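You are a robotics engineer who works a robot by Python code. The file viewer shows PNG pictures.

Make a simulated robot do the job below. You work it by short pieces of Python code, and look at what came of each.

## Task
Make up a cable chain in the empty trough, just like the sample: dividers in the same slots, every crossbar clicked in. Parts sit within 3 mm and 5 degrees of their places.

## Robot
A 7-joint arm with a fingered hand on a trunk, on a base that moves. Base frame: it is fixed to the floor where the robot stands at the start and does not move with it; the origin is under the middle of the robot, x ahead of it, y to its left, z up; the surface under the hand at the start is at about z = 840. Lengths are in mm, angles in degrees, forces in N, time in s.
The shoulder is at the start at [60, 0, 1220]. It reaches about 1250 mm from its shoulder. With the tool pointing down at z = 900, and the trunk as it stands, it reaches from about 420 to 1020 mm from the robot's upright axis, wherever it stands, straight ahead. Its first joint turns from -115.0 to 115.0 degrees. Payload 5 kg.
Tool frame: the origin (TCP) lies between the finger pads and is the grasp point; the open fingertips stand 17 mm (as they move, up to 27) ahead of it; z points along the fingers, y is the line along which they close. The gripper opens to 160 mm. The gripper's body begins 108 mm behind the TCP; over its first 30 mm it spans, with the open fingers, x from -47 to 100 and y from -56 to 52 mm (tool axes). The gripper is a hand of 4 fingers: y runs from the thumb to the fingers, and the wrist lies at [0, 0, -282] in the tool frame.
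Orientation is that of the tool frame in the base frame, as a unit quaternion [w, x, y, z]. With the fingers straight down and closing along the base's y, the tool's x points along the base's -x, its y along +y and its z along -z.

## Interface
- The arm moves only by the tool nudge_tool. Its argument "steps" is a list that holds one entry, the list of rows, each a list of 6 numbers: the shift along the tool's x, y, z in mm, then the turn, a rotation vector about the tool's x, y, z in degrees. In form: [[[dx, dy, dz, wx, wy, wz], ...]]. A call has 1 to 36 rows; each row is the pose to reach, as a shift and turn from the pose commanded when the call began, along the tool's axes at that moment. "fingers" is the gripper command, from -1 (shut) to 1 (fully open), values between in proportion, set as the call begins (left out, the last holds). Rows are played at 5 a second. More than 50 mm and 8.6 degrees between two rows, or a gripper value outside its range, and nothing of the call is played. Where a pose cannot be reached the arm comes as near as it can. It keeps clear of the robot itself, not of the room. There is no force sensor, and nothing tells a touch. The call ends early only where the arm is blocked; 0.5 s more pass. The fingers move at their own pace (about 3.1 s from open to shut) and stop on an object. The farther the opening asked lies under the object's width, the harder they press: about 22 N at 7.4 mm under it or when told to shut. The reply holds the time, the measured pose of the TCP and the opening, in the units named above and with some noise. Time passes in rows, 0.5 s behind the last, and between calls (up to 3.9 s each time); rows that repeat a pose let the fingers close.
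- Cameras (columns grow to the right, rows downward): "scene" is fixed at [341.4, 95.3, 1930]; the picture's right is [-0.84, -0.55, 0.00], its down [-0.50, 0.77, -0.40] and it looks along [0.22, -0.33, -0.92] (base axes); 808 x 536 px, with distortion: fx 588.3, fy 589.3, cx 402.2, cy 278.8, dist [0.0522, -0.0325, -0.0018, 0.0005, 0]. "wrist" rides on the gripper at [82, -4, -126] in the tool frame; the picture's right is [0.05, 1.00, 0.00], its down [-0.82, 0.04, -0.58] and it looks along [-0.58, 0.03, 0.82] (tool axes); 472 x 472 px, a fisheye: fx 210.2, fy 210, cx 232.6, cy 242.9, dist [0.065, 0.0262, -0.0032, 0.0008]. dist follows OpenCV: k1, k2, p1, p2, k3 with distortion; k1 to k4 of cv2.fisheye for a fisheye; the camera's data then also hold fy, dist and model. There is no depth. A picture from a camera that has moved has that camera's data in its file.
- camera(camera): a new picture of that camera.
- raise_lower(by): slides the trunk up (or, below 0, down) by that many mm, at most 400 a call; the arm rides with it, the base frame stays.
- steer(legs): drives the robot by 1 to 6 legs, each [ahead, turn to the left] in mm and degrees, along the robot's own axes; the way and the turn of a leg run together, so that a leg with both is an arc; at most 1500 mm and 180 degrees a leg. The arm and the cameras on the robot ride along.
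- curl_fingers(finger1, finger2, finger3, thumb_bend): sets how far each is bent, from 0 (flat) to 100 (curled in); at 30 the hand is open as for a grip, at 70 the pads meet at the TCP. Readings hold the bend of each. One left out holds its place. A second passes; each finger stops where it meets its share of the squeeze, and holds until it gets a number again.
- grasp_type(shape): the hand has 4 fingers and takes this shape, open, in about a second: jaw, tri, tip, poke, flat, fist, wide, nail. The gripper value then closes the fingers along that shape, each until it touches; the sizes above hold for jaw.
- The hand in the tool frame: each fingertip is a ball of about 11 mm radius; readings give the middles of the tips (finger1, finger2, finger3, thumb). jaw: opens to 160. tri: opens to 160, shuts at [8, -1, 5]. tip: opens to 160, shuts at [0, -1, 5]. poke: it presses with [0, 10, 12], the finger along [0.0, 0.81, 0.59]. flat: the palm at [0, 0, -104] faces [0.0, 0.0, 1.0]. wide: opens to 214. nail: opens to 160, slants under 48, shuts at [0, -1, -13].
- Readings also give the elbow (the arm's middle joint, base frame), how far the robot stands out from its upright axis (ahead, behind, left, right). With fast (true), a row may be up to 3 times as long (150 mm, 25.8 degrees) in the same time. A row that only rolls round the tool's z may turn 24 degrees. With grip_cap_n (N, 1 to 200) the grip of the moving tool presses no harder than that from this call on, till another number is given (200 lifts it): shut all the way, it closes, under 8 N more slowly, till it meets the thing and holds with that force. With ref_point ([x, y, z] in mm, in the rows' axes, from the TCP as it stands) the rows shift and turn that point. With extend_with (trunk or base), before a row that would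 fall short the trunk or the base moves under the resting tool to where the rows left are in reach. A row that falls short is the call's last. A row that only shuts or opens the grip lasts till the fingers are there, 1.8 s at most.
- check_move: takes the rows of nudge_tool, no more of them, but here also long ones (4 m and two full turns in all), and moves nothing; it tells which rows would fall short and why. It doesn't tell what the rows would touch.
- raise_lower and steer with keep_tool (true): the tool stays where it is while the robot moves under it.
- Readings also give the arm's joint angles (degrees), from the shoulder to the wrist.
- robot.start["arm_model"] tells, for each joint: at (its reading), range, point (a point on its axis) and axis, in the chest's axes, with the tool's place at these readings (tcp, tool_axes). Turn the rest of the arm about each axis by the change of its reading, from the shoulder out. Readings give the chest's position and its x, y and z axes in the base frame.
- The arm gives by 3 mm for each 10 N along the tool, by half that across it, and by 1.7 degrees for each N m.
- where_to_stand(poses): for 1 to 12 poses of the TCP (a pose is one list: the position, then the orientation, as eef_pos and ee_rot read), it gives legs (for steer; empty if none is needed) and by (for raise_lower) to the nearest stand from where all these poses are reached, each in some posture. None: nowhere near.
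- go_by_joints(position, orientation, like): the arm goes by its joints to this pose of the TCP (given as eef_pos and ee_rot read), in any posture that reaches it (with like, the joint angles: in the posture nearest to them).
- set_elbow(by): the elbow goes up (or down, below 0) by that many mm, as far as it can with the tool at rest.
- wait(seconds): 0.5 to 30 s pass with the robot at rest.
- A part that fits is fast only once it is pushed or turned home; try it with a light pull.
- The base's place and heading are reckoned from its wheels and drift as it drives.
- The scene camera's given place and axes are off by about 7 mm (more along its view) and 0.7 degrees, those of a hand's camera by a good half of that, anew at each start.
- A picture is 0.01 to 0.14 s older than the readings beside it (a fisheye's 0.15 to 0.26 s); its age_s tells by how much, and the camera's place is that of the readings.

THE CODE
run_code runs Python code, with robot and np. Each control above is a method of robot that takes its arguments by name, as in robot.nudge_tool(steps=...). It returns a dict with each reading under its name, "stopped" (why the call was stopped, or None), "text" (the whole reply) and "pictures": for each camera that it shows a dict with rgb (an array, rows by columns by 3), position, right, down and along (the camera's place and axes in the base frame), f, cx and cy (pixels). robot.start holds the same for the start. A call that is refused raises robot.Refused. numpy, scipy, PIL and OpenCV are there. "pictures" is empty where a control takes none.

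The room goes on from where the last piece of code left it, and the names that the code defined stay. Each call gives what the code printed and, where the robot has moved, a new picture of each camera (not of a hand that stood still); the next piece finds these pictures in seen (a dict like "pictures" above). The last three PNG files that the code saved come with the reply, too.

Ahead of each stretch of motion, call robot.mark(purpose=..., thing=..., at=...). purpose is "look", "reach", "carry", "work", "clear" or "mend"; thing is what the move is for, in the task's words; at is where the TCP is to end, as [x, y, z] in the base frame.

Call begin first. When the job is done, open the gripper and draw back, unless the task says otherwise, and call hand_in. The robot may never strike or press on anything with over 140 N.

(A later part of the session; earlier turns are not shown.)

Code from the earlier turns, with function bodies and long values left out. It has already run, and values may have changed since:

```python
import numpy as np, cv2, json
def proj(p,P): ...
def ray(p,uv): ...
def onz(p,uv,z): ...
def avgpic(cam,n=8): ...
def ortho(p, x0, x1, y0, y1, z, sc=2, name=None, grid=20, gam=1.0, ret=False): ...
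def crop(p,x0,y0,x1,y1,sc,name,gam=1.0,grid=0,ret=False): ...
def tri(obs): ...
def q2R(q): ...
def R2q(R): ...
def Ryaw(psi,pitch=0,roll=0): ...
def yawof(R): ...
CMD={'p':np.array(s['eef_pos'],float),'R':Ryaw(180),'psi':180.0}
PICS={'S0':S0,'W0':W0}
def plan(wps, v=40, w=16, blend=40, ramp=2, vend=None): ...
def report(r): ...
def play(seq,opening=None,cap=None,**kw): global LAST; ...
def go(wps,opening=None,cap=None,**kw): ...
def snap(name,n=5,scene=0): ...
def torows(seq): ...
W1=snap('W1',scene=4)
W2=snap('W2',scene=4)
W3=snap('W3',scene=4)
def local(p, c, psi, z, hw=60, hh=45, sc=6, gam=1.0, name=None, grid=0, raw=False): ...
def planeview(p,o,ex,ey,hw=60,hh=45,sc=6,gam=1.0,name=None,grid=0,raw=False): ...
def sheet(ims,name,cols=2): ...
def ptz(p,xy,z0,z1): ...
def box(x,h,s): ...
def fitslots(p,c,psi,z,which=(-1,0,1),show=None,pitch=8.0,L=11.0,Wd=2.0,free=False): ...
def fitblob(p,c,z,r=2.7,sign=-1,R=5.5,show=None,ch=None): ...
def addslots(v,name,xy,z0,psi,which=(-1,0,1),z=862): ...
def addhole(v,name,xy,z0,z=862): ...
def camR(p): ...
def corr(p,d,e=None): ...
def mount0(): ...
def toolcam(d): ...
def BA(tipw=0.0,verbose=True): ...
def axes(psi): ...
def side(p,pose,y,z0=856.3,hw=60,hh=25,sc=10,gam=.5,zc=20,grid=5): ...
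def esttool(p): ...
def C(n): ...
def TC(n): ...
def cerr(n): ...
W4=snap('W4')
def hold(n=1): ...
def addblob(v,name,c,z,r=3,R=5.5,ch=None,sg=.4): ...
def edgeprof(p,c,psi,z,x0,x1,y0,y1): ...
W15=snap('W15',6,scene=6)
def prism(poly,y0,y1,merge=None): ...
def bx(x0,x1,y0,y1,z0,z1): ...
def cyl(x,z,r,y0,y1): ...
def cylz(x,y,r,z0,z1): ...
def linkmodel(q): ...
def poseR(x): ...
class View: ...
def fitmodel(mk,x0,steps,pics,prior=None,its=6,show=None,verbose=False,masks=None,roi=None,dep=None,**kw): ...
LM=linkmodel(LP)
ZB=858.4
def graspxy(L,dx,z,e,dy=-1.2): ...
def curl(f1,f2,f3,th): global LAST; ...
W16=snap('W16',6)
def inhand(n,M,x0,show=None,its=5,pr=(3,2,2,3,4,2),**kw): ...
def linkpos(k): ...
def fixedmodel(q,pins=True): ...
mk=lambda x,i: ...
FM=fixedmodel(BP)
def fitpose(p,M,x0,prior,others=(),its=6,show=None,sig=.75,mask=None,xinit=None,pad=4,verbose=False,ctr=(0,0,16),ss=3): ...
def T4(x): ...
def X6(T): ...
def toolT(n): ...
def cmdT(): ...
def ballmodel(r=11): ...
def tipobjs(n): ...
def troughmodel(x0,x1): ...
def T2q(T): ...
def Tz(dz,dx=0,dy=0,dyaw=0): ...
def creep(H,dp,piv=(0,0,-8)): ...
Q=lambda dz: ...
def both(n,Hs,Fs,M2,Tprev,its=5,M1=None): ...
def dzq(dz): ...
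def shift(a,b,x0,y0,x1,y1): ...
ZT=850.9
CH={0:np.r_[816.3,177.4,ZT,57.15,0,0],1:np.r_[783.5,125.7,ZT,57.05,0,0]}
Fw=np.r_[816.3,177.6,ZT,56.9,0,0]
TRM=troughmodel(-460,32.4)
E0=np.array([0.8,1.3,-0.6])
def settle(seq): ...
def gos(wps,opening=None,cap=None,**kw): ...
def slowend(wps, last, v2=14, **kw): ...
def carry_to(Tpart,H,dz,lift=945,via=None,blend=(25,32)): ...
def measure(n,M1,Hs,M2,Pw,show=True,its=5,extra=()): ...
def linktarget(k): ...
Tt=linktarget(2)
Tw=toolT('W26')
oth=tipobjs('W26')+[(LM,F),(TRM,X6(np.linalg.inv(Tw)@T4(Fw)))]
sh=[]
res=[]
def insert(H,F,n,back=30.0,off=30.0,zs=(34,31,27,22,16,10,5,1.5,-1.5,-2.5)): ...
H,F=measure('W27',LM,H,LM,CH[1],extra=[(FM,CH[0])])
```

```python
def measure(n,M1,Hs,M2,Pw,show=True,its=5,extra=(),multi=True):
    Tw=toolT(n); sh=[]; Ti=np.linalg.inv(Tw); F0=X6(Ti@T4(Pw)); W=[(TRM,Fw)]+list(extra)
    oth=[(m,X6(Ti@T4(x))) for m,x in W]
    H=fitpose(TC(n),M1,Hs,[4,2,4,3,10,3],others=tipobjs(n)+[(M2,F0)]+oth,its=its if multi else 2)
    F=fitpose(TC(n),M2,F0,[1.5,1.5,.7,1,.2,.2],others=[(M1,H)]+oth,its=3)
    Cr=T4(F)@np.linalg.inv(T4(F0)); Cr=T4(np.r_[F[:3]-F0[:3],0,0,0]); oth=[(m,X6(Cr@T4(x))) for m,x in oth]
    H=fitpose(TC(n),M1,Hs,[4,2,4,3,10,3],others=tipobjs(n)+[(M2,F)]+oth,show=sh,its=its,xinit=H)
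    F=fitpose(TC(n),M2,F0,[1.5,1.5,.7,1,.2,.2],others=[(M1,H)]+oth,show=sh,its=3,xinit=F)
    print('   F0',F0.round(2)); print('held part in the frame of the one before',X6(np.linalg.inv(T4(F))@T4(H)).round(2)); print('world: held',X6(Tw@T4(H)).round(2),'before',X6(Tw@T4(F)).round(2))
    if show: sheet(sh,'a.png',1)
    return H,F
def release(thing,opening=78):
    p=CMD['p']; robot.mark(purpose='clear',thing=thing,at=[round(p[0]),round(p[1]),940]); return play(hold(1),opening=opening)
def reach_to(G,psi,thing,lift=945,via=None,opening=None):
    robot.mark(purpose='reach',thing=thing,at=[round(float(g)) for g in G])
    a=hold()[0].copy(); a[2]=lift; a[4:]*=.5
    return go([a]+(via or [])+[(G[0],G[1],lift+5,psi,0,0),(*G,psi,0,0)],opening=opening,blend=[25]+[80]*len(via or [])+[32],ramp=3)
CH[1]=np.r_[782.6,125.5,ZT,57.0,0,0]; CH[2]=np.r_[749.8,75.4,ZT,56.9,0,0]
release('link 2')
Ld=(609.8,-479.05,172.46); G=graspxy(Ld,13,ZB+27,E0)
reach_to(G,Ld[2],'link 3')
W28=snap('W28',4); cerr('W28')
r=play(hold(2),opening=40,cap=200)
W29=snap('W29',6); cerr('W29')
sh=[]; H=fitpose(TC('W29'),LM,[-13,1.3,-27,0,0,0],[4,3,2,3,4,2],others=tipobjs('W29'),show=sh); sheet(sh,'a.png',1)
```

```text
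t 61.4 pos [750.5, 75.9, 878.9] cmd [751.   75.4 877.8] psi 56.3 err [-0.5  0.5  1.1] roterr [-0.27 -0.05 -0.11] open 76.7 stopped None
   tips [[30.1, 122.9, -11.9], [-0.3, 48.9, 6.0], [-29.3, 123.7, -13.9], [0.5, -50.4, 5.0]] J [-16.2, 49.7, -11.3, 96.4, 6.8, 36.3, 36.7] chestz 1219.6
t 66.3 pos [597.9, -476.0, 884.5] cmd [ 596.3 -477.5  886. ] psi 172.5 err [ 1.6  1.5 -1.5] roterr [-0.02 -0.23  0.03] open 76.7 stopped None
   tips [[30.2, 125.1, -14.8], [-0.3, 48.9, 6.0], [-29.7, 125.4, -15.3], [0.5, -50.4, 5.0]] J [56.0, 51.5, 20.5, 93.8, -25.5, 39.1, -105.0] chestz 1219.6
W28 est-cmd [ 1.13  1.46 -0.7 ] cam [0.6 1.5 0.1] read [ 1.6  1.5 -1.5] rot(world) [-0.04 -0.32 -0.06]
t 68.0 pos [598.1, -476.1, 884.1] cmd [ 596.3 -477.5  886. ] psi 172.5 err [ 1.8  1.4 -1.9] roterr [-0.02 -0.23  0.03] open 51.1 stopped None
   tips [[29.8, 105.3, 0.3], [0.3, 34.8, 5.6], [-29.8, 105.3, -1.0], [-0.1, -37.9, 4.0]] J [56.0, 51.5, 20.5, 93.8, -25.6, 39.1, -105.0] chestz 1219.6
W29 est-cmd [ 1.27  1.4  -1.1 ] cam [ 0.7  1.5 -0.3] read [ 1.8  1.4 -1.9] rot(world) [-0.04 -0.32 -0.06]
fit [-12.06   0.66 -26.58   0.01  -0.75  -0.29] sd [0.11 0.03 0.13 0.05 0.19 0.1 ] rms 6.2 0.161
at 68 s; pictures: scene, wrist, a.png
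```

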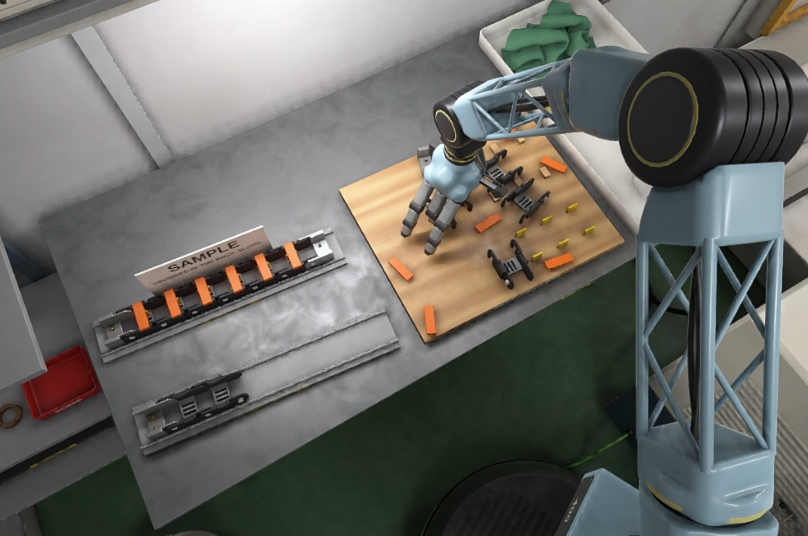

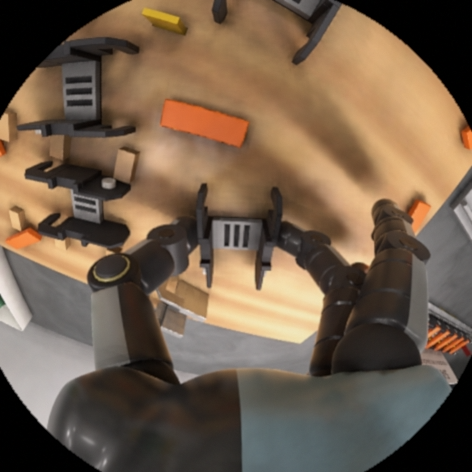

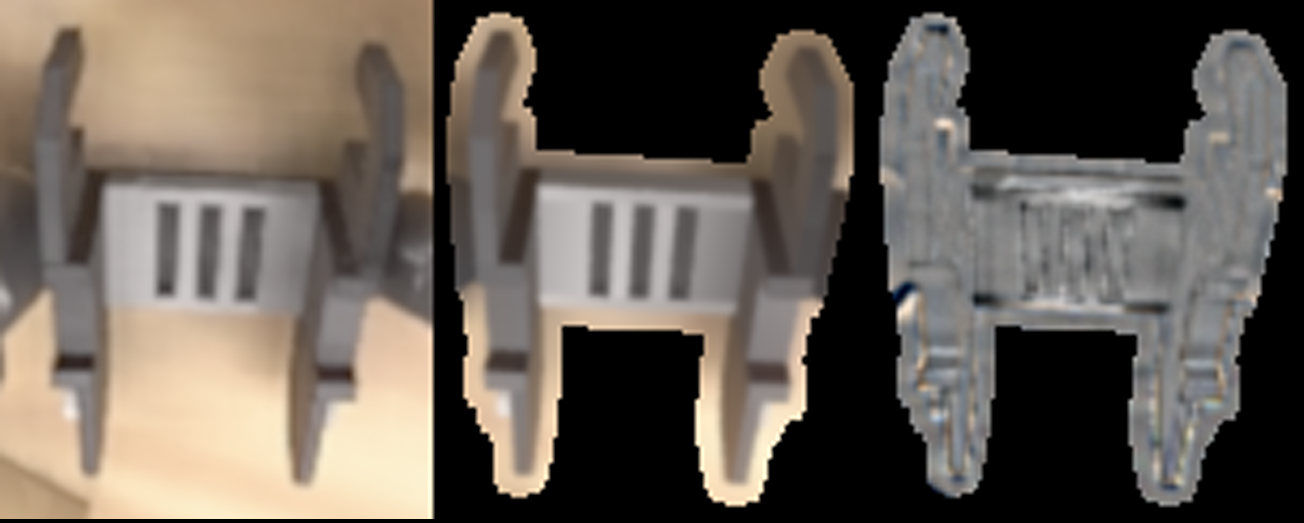

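```python
def carry_to(Tpart,H,dz,lift=945,via=None,blend=(22,32),soft=(2,7)):
    q=T2q(Tpart@Tz(dz)@np.linalg.inv(T4(H))); q[:3]-=E0
    if 'psi' in carry_to.__dict__ and carry_to.psi is not None: q[3]+=360*np.round((carry_to.psi-q[3])/360)
    p=hold()[0]; a=p.copy(); a[2]=lift; b=q.copy(); b[2]=max(lift,q[2]+22)
    pre=[p+np.array([0,0,z,0,0,0]) for z in soft]
    z0=CMD['p'][2]; CMD['p']=CMD['p']+[0,0,soft[-1]]
    try: seq=plan([a]+(via or [])+[b,q],blend=[blend[0]]+[80]*len(via or [])+[blend[1]],ramp=2)
    finally: CMD['p'][2]=z0
    return play(pre+settle(seq))
carry_to.psi=57
Tt=linktarget(3)
robot.mark(purpose='carry',thing='link 3',at=list((Tt@np.linalg.inv(T4(H)))[:3,3].round()))
r=carry_to(Tt,H*[1,1,1,1,0,0],41)
W30=snap('W30',6); cerr('W30')
H,F=measure('W30',LM,creep(H,-1.5),LM,CH[2],extra=[(LM,CH[1])])
```

```text
t 72.7 pos [723.3, 35.7, 918.8] cmd [723.4  33.6 919.1] psi 56.9 err [-0.1  2.1 -0.3] roterr [-0.16  0.3  -0.24] open 51.0 stopped None
   tips [[29.6, 95.7, 3.8], [0.3, 34.8, 5.6], [-29.6, 95.3, 5.0], [-0.1, -37.9, 4.0]] J [-8.7, 42.8, -7.6, 103.4, 9.5, 34.2, 28.1] chestz 1219.6
W30 est-cmd [ 0.58  1.76 -0.12] cam [1.2 1.4 0. ] read [-0.1  2.1 -0.3] rot(world) [ 0.14 -0.26  0.18]
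fit [-12.02   0.65 -26.66   0.03  -1.2   -0.36] sd [0.07 0.03 0.1  0.04 0.17 0.09] rms 6.5 0.16
fit [ 47.31   0.47 -68.42  -0.35   0.12  -0.04] sd [0.11 0.06 0.25 0.08 0.17 0.14] rms 4.52 0.101
fit [-12.04   0.65 -26.72   0.03  -1.3   -0.34] sd [0.07 0.03 0.1  0.04 0.17 0.09] rms 6.46 0.158
fit [ 47.34   0.47 -68.33  -0.38   0.15  -0.02] sd [0.1  0.06 0.24 0.08 0.17 0.14] rms 4.52 0.102
   F0 [ 47.37   0.26 -68.27  -0.17   0.26   0.15]
held part in the frame of the one before [-59.48  -0.23  41.46   0.41  -1.44  -0.32]
world: held [716.99  25.64 892.19  57.1   -1.55  -0.49] before [749.6   75.49 850.84  56.69  -0.11  -0.16]
at 73 s; pictures: scene, wrist, a.png
```

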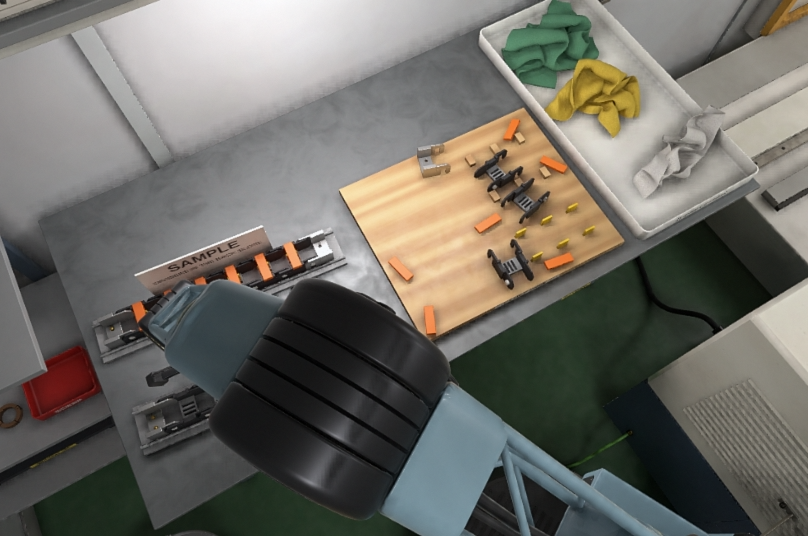

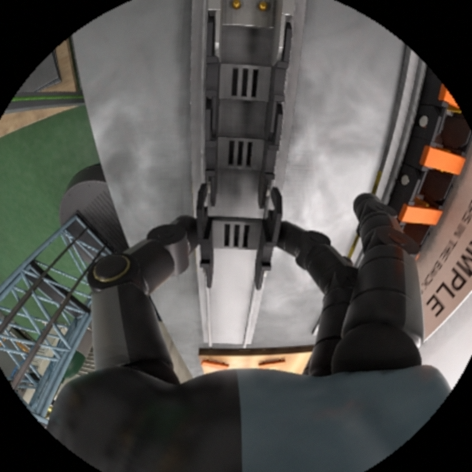

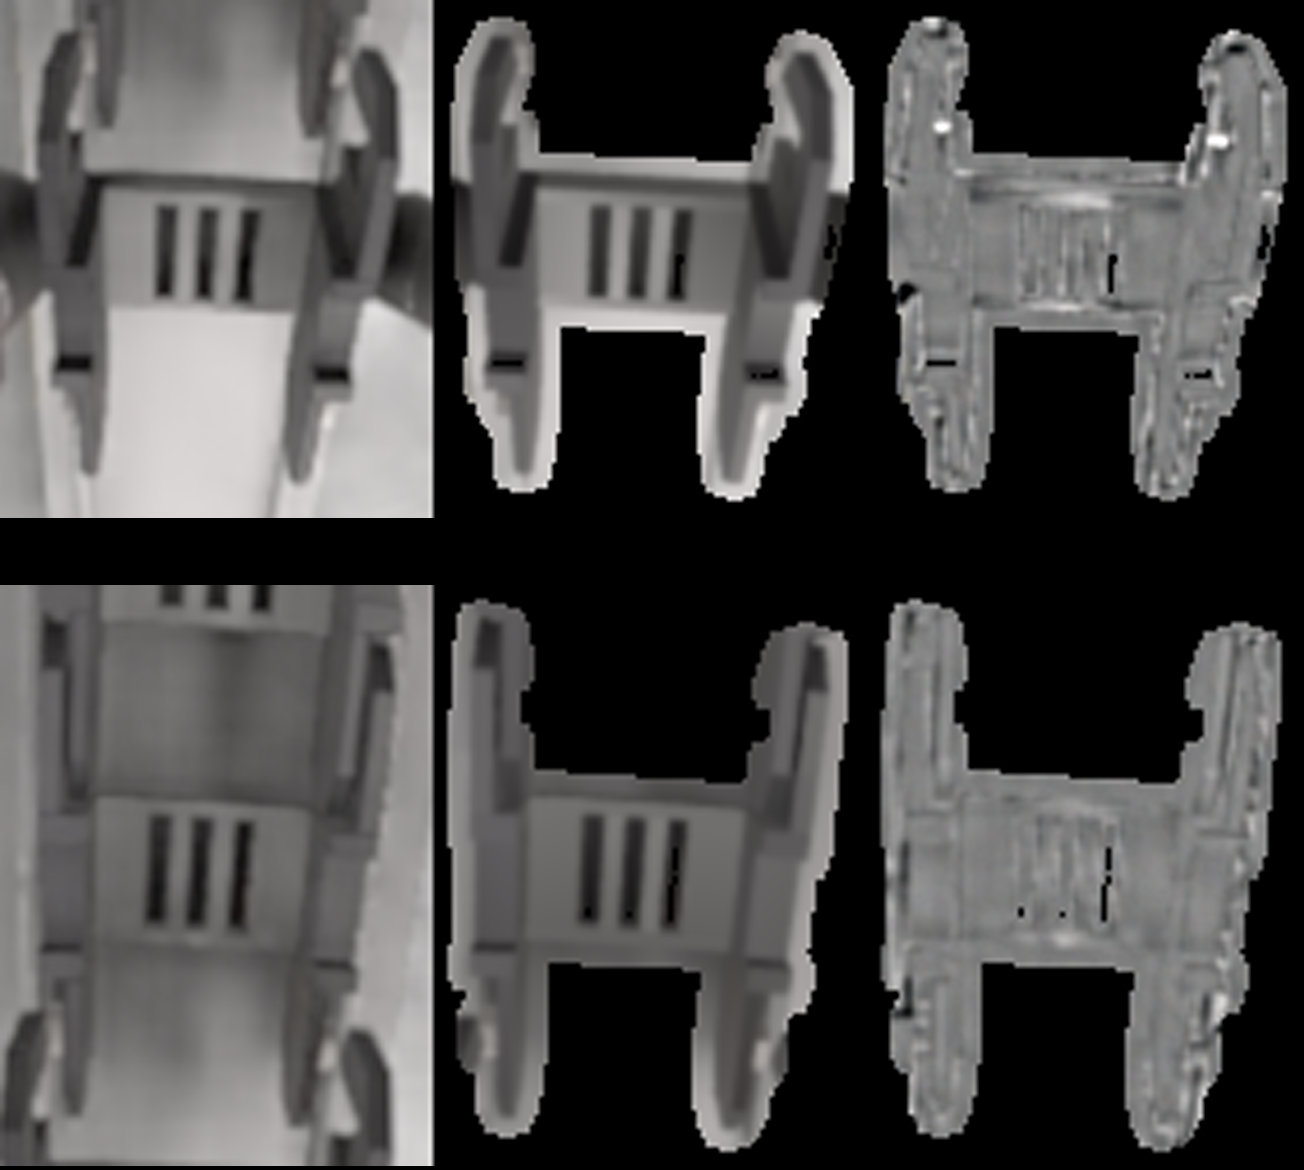

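```python
ZS=(38.5,35,31,26,20,13,7,2,-1.5,-3)
r=insert(H,F,'W30',zs=ZS)
W31=snap('W31',6); cerr('W31')
H,F=measure('W31',LM,H,LM,CH[2],extra=[(LM,CH[1])],its=3)
```

```text
start offset [ 0.52 -0.12 41.46  0.2  -1.44 -0.32]
t 74.9 pos [724.6, 34.6, 876.8] cmd [723.5  33.6 874.3] psi 56.7 err [1.1 1.  2.5] roterr [-0.24  0.32  0.08] open 51.0 stopped None
   tips [[29.6, 95.7, 3.8], [0.3, 34.8, 5.6], [-29.6, 95.3, 5.0], [-0.1, -37.9, 4.0]] J [-9.4, 47.2, -8.1, 101.9, 9.4, 32.3, 29.3] chestz 1219.7
W31 est-cmd [1.55 1.79 2.43] cam [2.  2.5 2.4] read [1.1 1.  2.5] rot(world) [ 0.08 -0.3  -0.06]
fit [-11.69   0.67 -26.2    0.    -1.74  -0.17] sd [0.16 0.04 0.19 0.07 0.24 0.13] rms 4.93 0.115
fit [ 48.01   1.27 -24.71  -0.01  -1.47  -0.  ] sd [0.06 0.04 0.14 0.07 0.15 0.12] rms 4.14 0.092
fit [-11.7    0.69 -26.22   0.05  -1.76  -0.16] sd [0.16 0.04 0.2  0.07 0.24 0.13] rms 4.95 0.114
fit [ 48.     1.26 -24.75   0.01  -1.49  -0.02] sd [0.06 0.04 0.14 0.07 0.14 0.12] rms 4.16 0.092
   F0 [ 47.62   1.28 -24.84   0.27  -1.21  -0.12]
held part in the frame of the one before [-59.72  -0.57   0.08   0.04  -0.27  -0.14]
world: held [717.66  25.53 850.77  56.67  -0.55  -0.04] before [750.03  75.72 850.98  56.63  -0.28   0.1 ]
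at 75 s; pictures: scene, wrist, a.png
```

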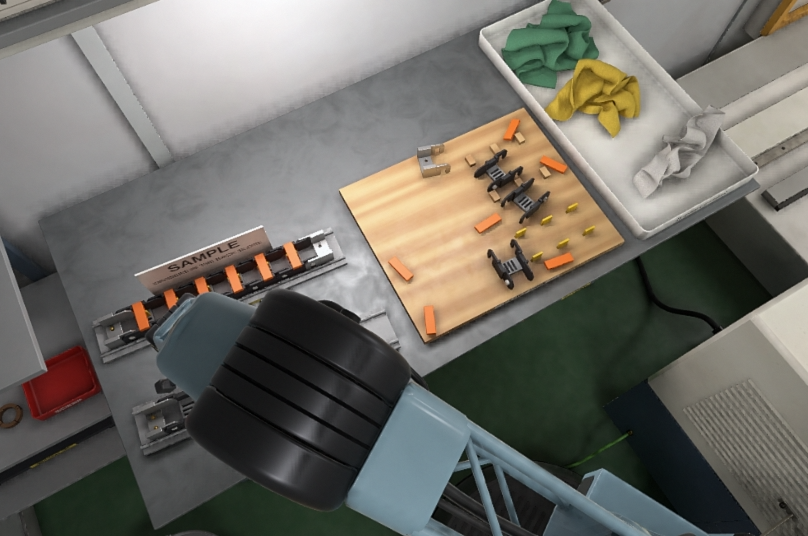

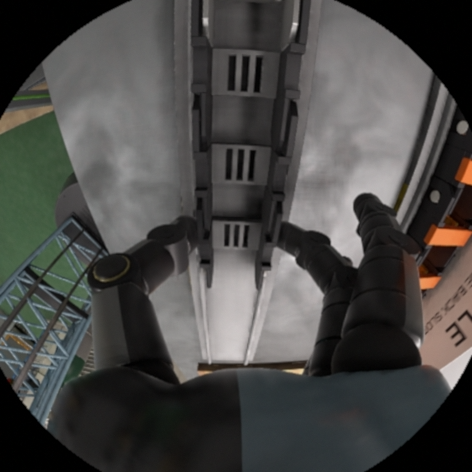

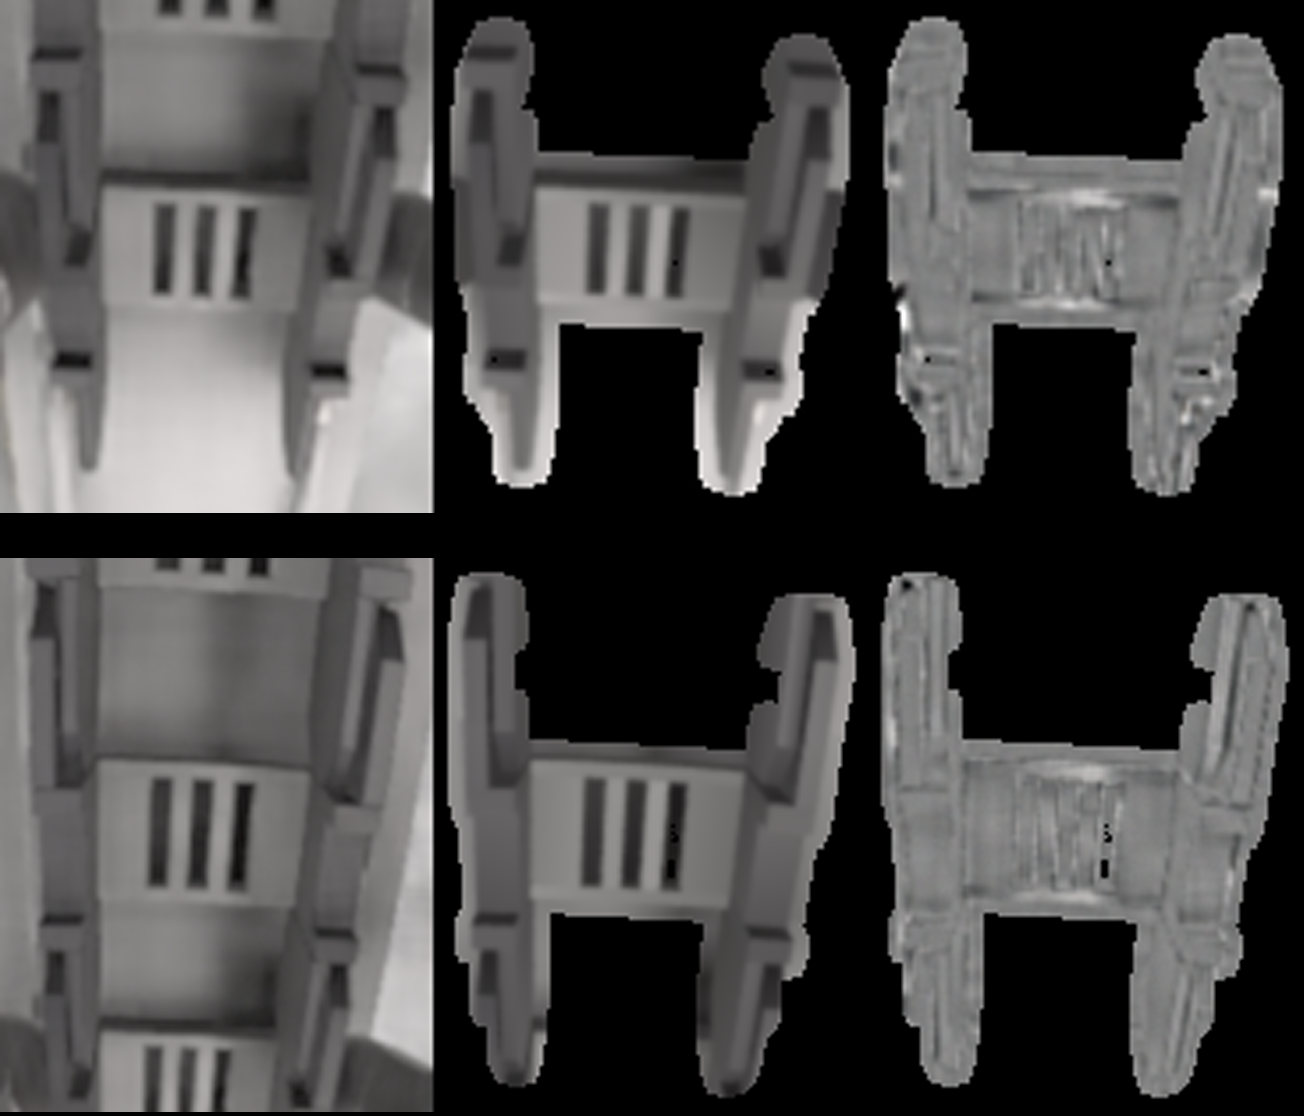

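```python
CH[2]=np.r_[749.8,75.5,ZT,56.7,0,0]; CH[3]=np.r_[717.4,25.3,ZT,56.7,0,0]
sheet([crop(W29,130,0,200,45,10,None,.7,0,True),crop(W29,150,90,260,155,6,None,.8,0,True),crop(W1,90,95,170,160,9,None,.7,0,True),crop(W2,140,260,215,345,8,None,.7,0,True),
 crop(W15,15,140,175,200,4,None,.8,0,True),crop(W3,205,300,260,370,8,None,.8,0,True)],'a.png',2)
sheet([crop(W1,115,40,210,100,7,None,.8,0,True),crop(W2,230,270,350,340,6,None,.8,0,True),crop(W4,380,240,472,330,6,None,.8,0,True),crop(W3,420,175,472,280,6,None,.8,0,True),crop(W29,0,135,60,260,5,None,.8,0,True),crop(W16,0,150,165,215,4,None,.8,0,True)],'b.png',2)
```

```text
at 75 s; pictures: b.png
```

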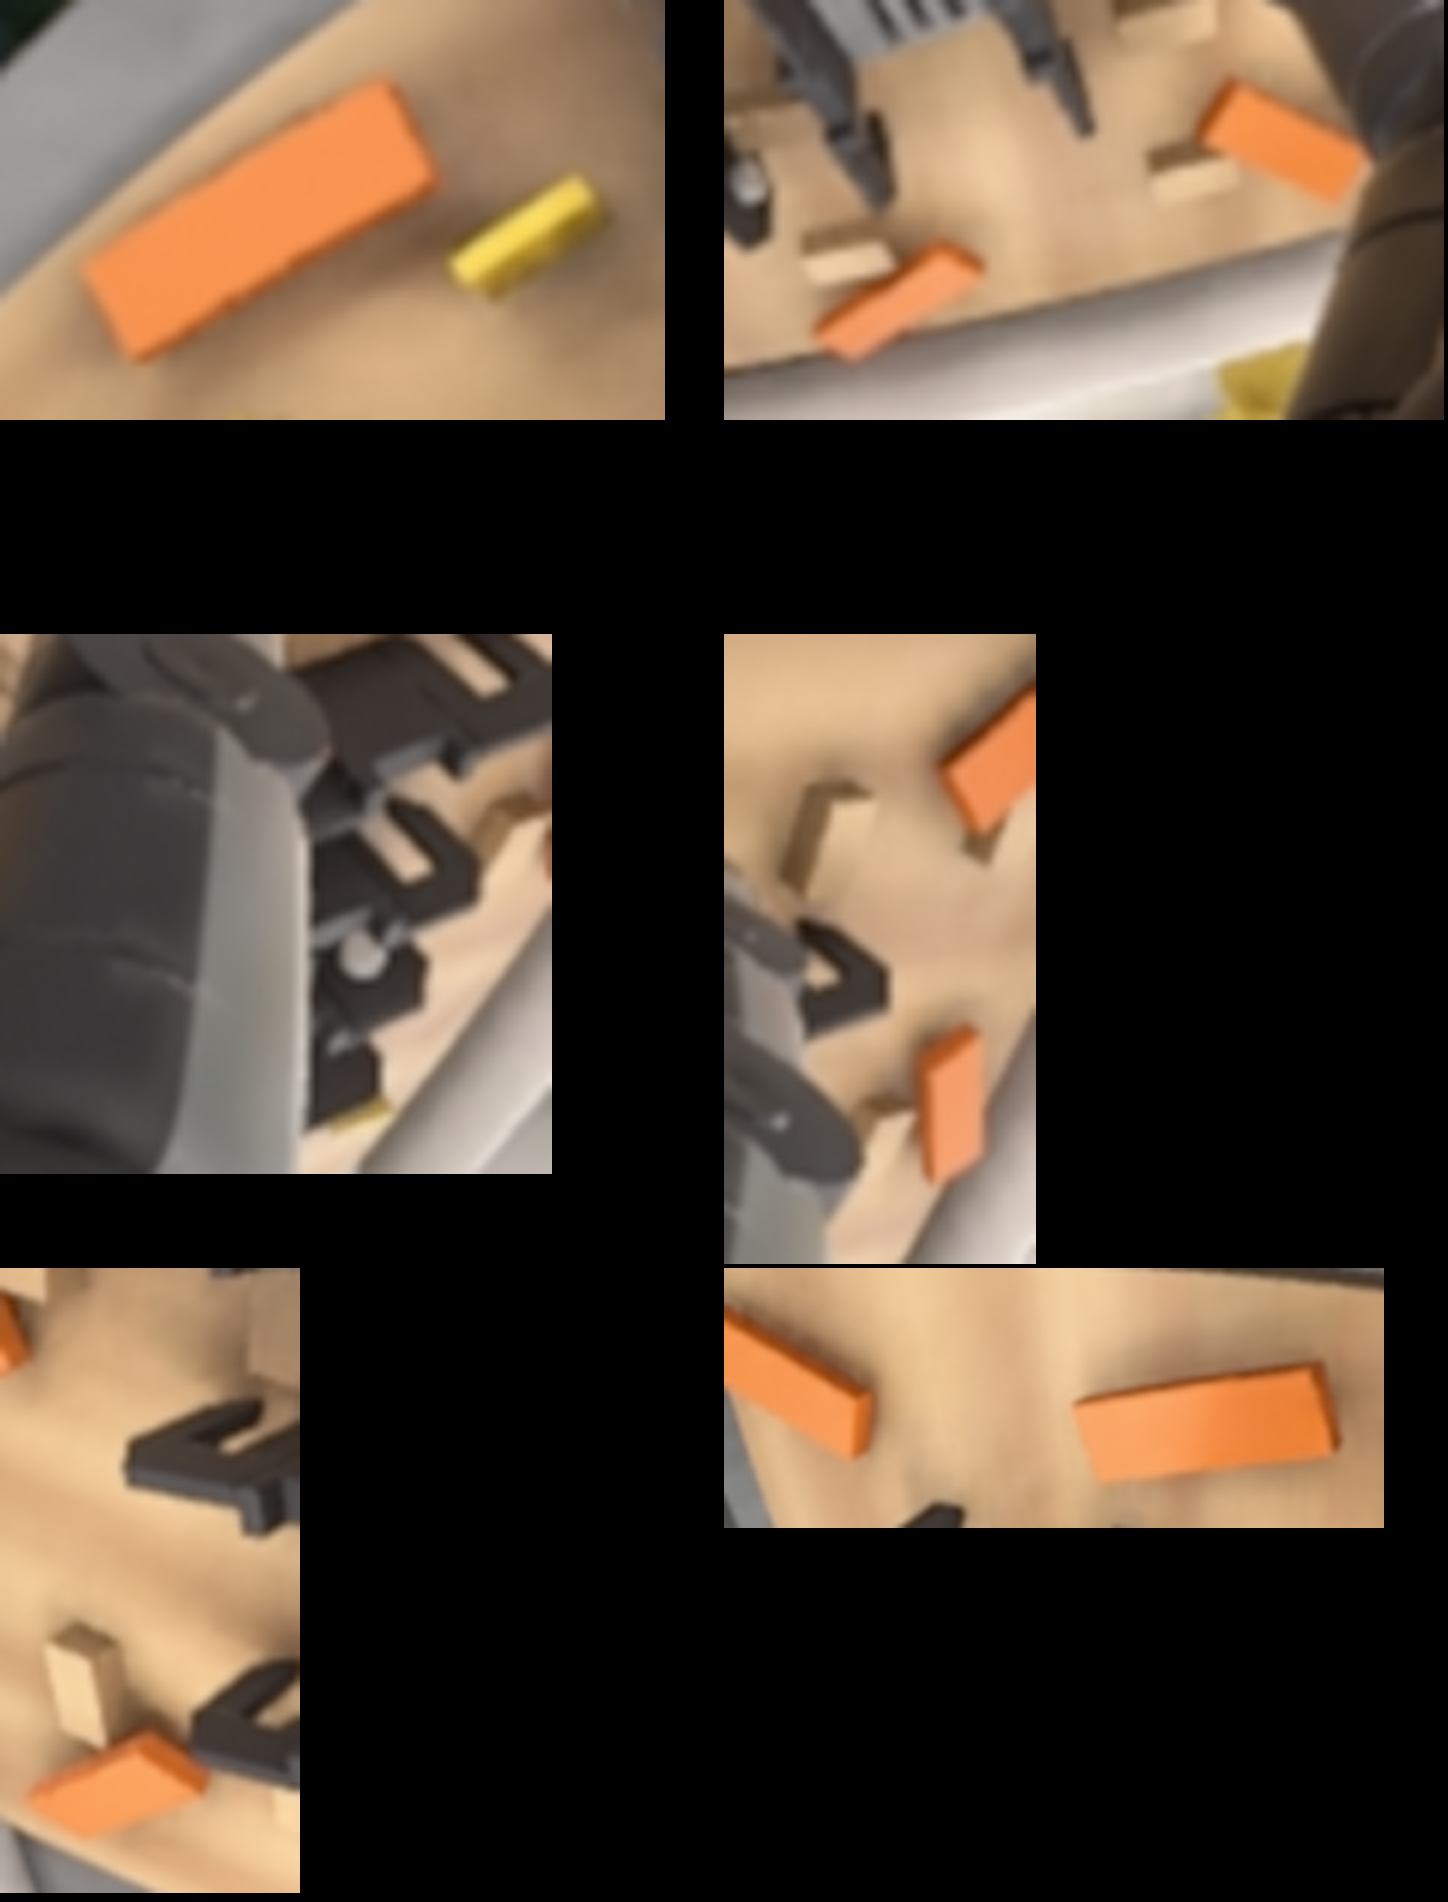

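View /workdir/runs/start0/a.png

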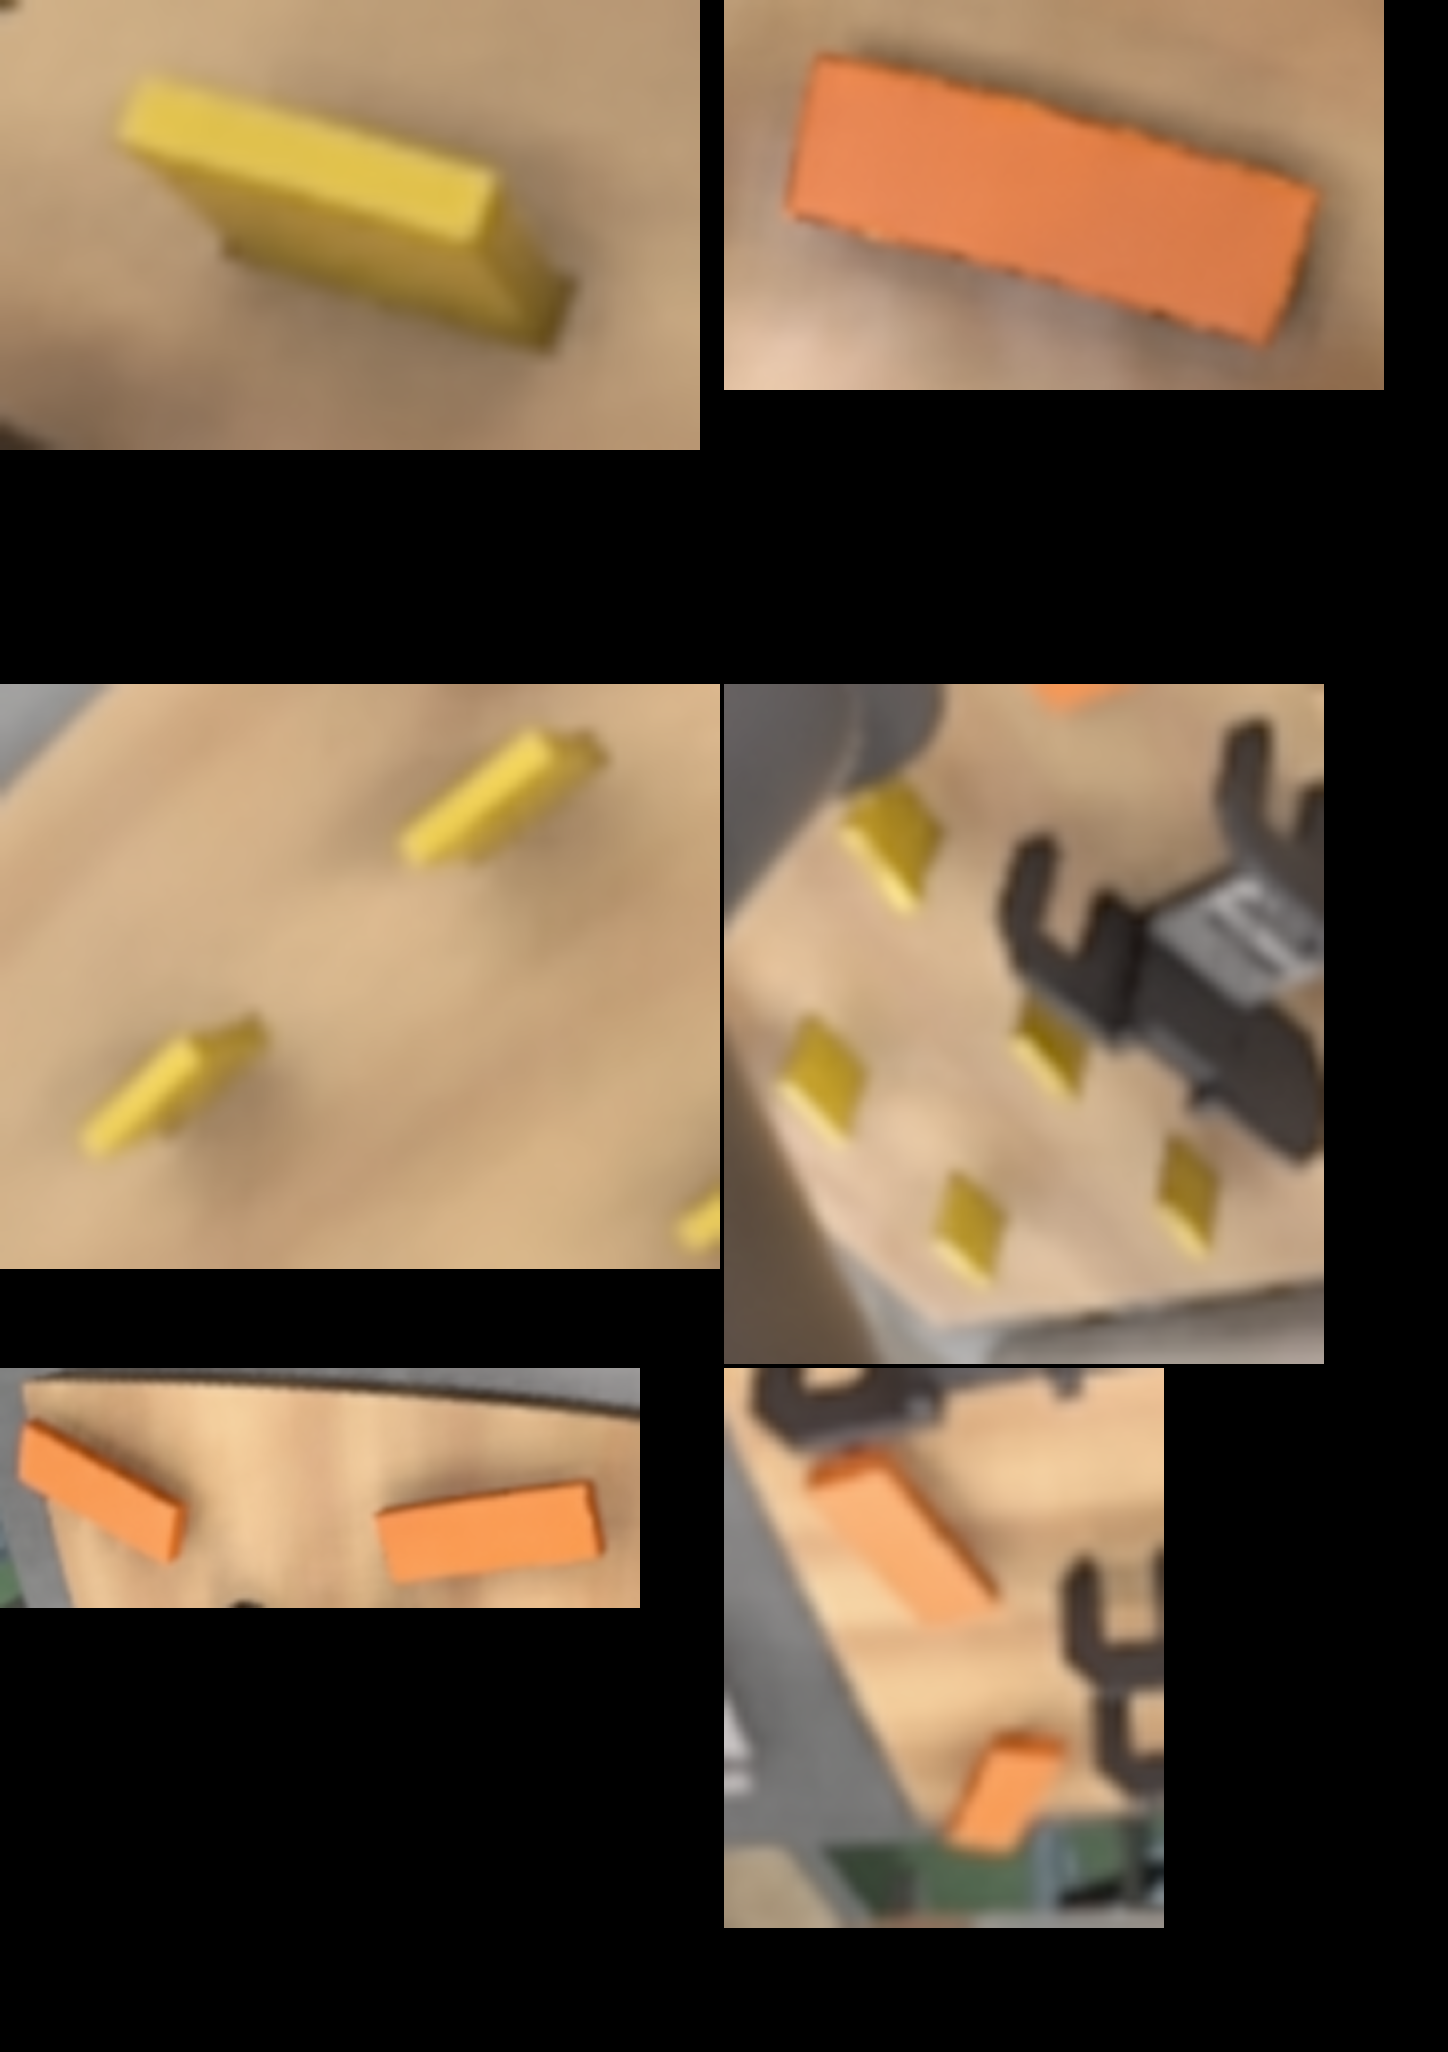

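```python
def colorblobs(p,z,kind):
    a=ortho(p,250,870,-820,-180,z,2,None,grid=0,ret=True).astype(float); R,G_,B_=a[...,0],a[...,1],a[...,2]
    m=((G_-B_>75)&(G_>0.72*R)) if kind=='y' else ((R-G_>75)&(R-B_>110))
    n,lab,st_,cen=cv2.connectedComponentsWithStats(m.astype(np.uint8)); out=[]
    for i in range(1,n):
        if st_[i,4]<60: continue
        v,u=np.nonzero(lab==i); P=np.c_[870-u/2,-820+v/2]; c=P.mean(0); w,V=np.linalg.eigh(np.cov(P.T))
        out.append((round(c[0],1),round(c[1],1),round(np.degrees(np.arctan2(V[1,1],V[0,1]))%180,1),st_[i,4]//4))
    return np.array(out)
print(colorblobs(C('W1'),870,'y')); print(colorblobs(C('S0'),870,'y')); print(colorblobs(C('S0'),866,'o')); print(colorblobs(C('SW3'),866,'o')); print(colorblobs(C('W1'),866,'o'))
```

```text
[[ 521.7 -808.2  171.8 1128. ]
 [ 390.2 -618.1   60.8  122. ]
 [ 337.5 -588.2   56.2  176. ]
 [ 420.8 -563.5   61.   118. ]
 [ 368.4 -533.4   57.5  180. ]
 [ 451.6 -508.3   61.   121. ]
 [ 398.5 -478.8   61.5  151. ]]
[[ 527.2 -810.6    0.9  947. ]
 [ 391.7 -617.7   68.1  213. ]
 [ 339.2 -589.3   65.2  168. ]
 [ 422.5 -562.6   69.5  192. ]
 [ 369.6 -535.    64.9  172. ]
 [ 452.8 -508.5   68.7  173. ]
 [ 399.8 -481.4   64.6  123. ]]
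[[ 592.4 -723.7   96.8 1036. ]
 [ 486.8 -691.2  176.2  563. ]
 [ 519.4 -493.2   67.5  982. ]
 [ 358.9 -494.5   54.3 1039. ]
 [ 610.6 -307.9  166.7  761. ]
 [ 508.  -249.4  127.6  961. ]
 [ 823.8 -221.1  134.8  139. ]
 [ 785.8 -199.7   56.    62. ]]
[[ 592.1 -723.7   96.6  972. ]
 [ 473.  -691.7    1.4 1085. ]
 [ 358.7 -494.5   54.1 1036. ]
 [ 500.1 -231.8  143.4  162. ]
 [ 806.7 -212.7  148.   867. ]]
[[ 590.9 -723.    97.5 1090. ]
 [ 485.9 -691.1    4.8  621. ]
 [ 358.  -494.3   53.6 1104. ]
 [ 518.6 -492.5   67.3 1063. ]
 [ 608.5 -316.2  161.   335. ]]
at 75 s; pictures: none, as the robot has not moved
```

```python
DV={1:(398.5,-479.5),2:(451.6,-508.3),3:(368.4,-533.6),4:(421,-563.2),5:(337.8,-588.2),6:(390.4,-618)}
def divm(L,t,h): return [bx(-L/2,L/2,-t/2,t/2,0,h)]
VL=[('W29',2),('W28',2),('W1',2),('W1',1),('W1',3),('W2',3),('W1',5),('W2',5),('W1',6),('W2',6),('W1',4)]
x0=[21,3.8,19]+[v for k in range(1,7) for v in (*DV[k],61.2)]; st=[.4,.2,.5]+[.3,.3,1.5]*6; pr=[2,1,4]+[2,2,1.5]*6
mk=lambda x,i:[(divm(*x[:3]),np.r_[x[3*VL[i][1]:3*VL[i][1]+2],ZB,x[3*VL[i][1]+2],0,0])]
sh=[]; x,sd,rms=fitmodel(mk,x0,st,[C(v) for v,k in VL],prior=pr,its=10,show=sh,sig=.75,dep=lambda k,i:k<3 or k//3==VL[i][1],ss=5)
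print(x.reshape(-1,3).round(2),sd[:3],rms); XD=x.copy()
sheet(sh[:8],'a.png',2)
BAR={1:(610.6,-307.9,167),2:(508,-249.4,127.8),3:(519,-492.8,67.4),4:(358.4,-494.4,54),5:(473,-691.5,1.5),6:(591.5,-723.4,97)}
def barm(L,w,z0,z1,ll=19.5,lw=9,li=0):
    M=[bx(-L/2,L/2,-w/2,w/2,z0,z1)]
    M.append(bx(-ll,ll,-lw,lw,0,z0))
    return M
VL2=[('W29',3),('W1',3),('W25',1),('W25',2),('W15',1),('W16',1),('W2',1),('W3',1),('W3',2),('W1',4),('W2',5),('W1',6),('W0',5),('W2',6)]
x0=[56,18,4,10,19,8]+[v for k in range(1,7) for v in BAR[k]]; st=[.4,.3,.5,.4,1,.5]+[.3,.3,.8]*6; pr=[2,2,3,3,5,3]+[2,2,2]*6
mk=lambda x,i:[(barm(*x[:6]),np.r_[x[3+3*VL2[i][1]:5+3*VL2[i][1]],ZB,x[5+3*VL2[i][1]],0,0])]
sh=[]; x,sd,rms=fitmodel(mk,x0,st,[C(v) for v,k in VL2],prior=pr,its=10,show=sh,sig=.75,dep=lambda k,i:k<6 or k//3-1==VL2[i][1],ss=4)
print(x.reshape(-1,3).round(2),sd[:6],rms); XC=x.copy()
sheet([cv2.resize(i,None,fx=.7,fy=.7) for i in sh[:10]],'b.png',2)
```

```text
[[  21.92    4.06   18.58]
 [ 399.55 -478.63   60.91]
 [ 452.19 -507.42   60.55]
 [ 369.84 -532.07   60.83]
 [ 422.02 -561.43   60.68]
 [ 339.47 -586.35   60.4 ]
 [ 391.99 -615.25   60.79]] [0.13558286 0.06320522 0.1845033 ] [5.85 7.21 6.34 5.53 4.34 9.42 4.07 7.18 4.76 6.97 4.66]
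[[  55.44   17.14    4.5 ]
 [  10.32   22.27    9.04]
 [ 612.53 -310.12  164.91]
 [ 506.94 -250.13  127.72]
 [ 518.82 -492.31   67.71]
 [ 358.72 -494.23   53.86]
 [ 473.05 -691.19    1.72]
 [ 591.22 -722.79   98.08]] [0.07721501 0.05150103 0.19391862 0.08439597 0.37301796 0.11185441] [ 4.02  3.78  4.86  3.3   3.15  4.54  4.06  7.64 10.23  2.91 11.84 12.99  6.22  9.93]
at 75 s; pictures: b.png
```

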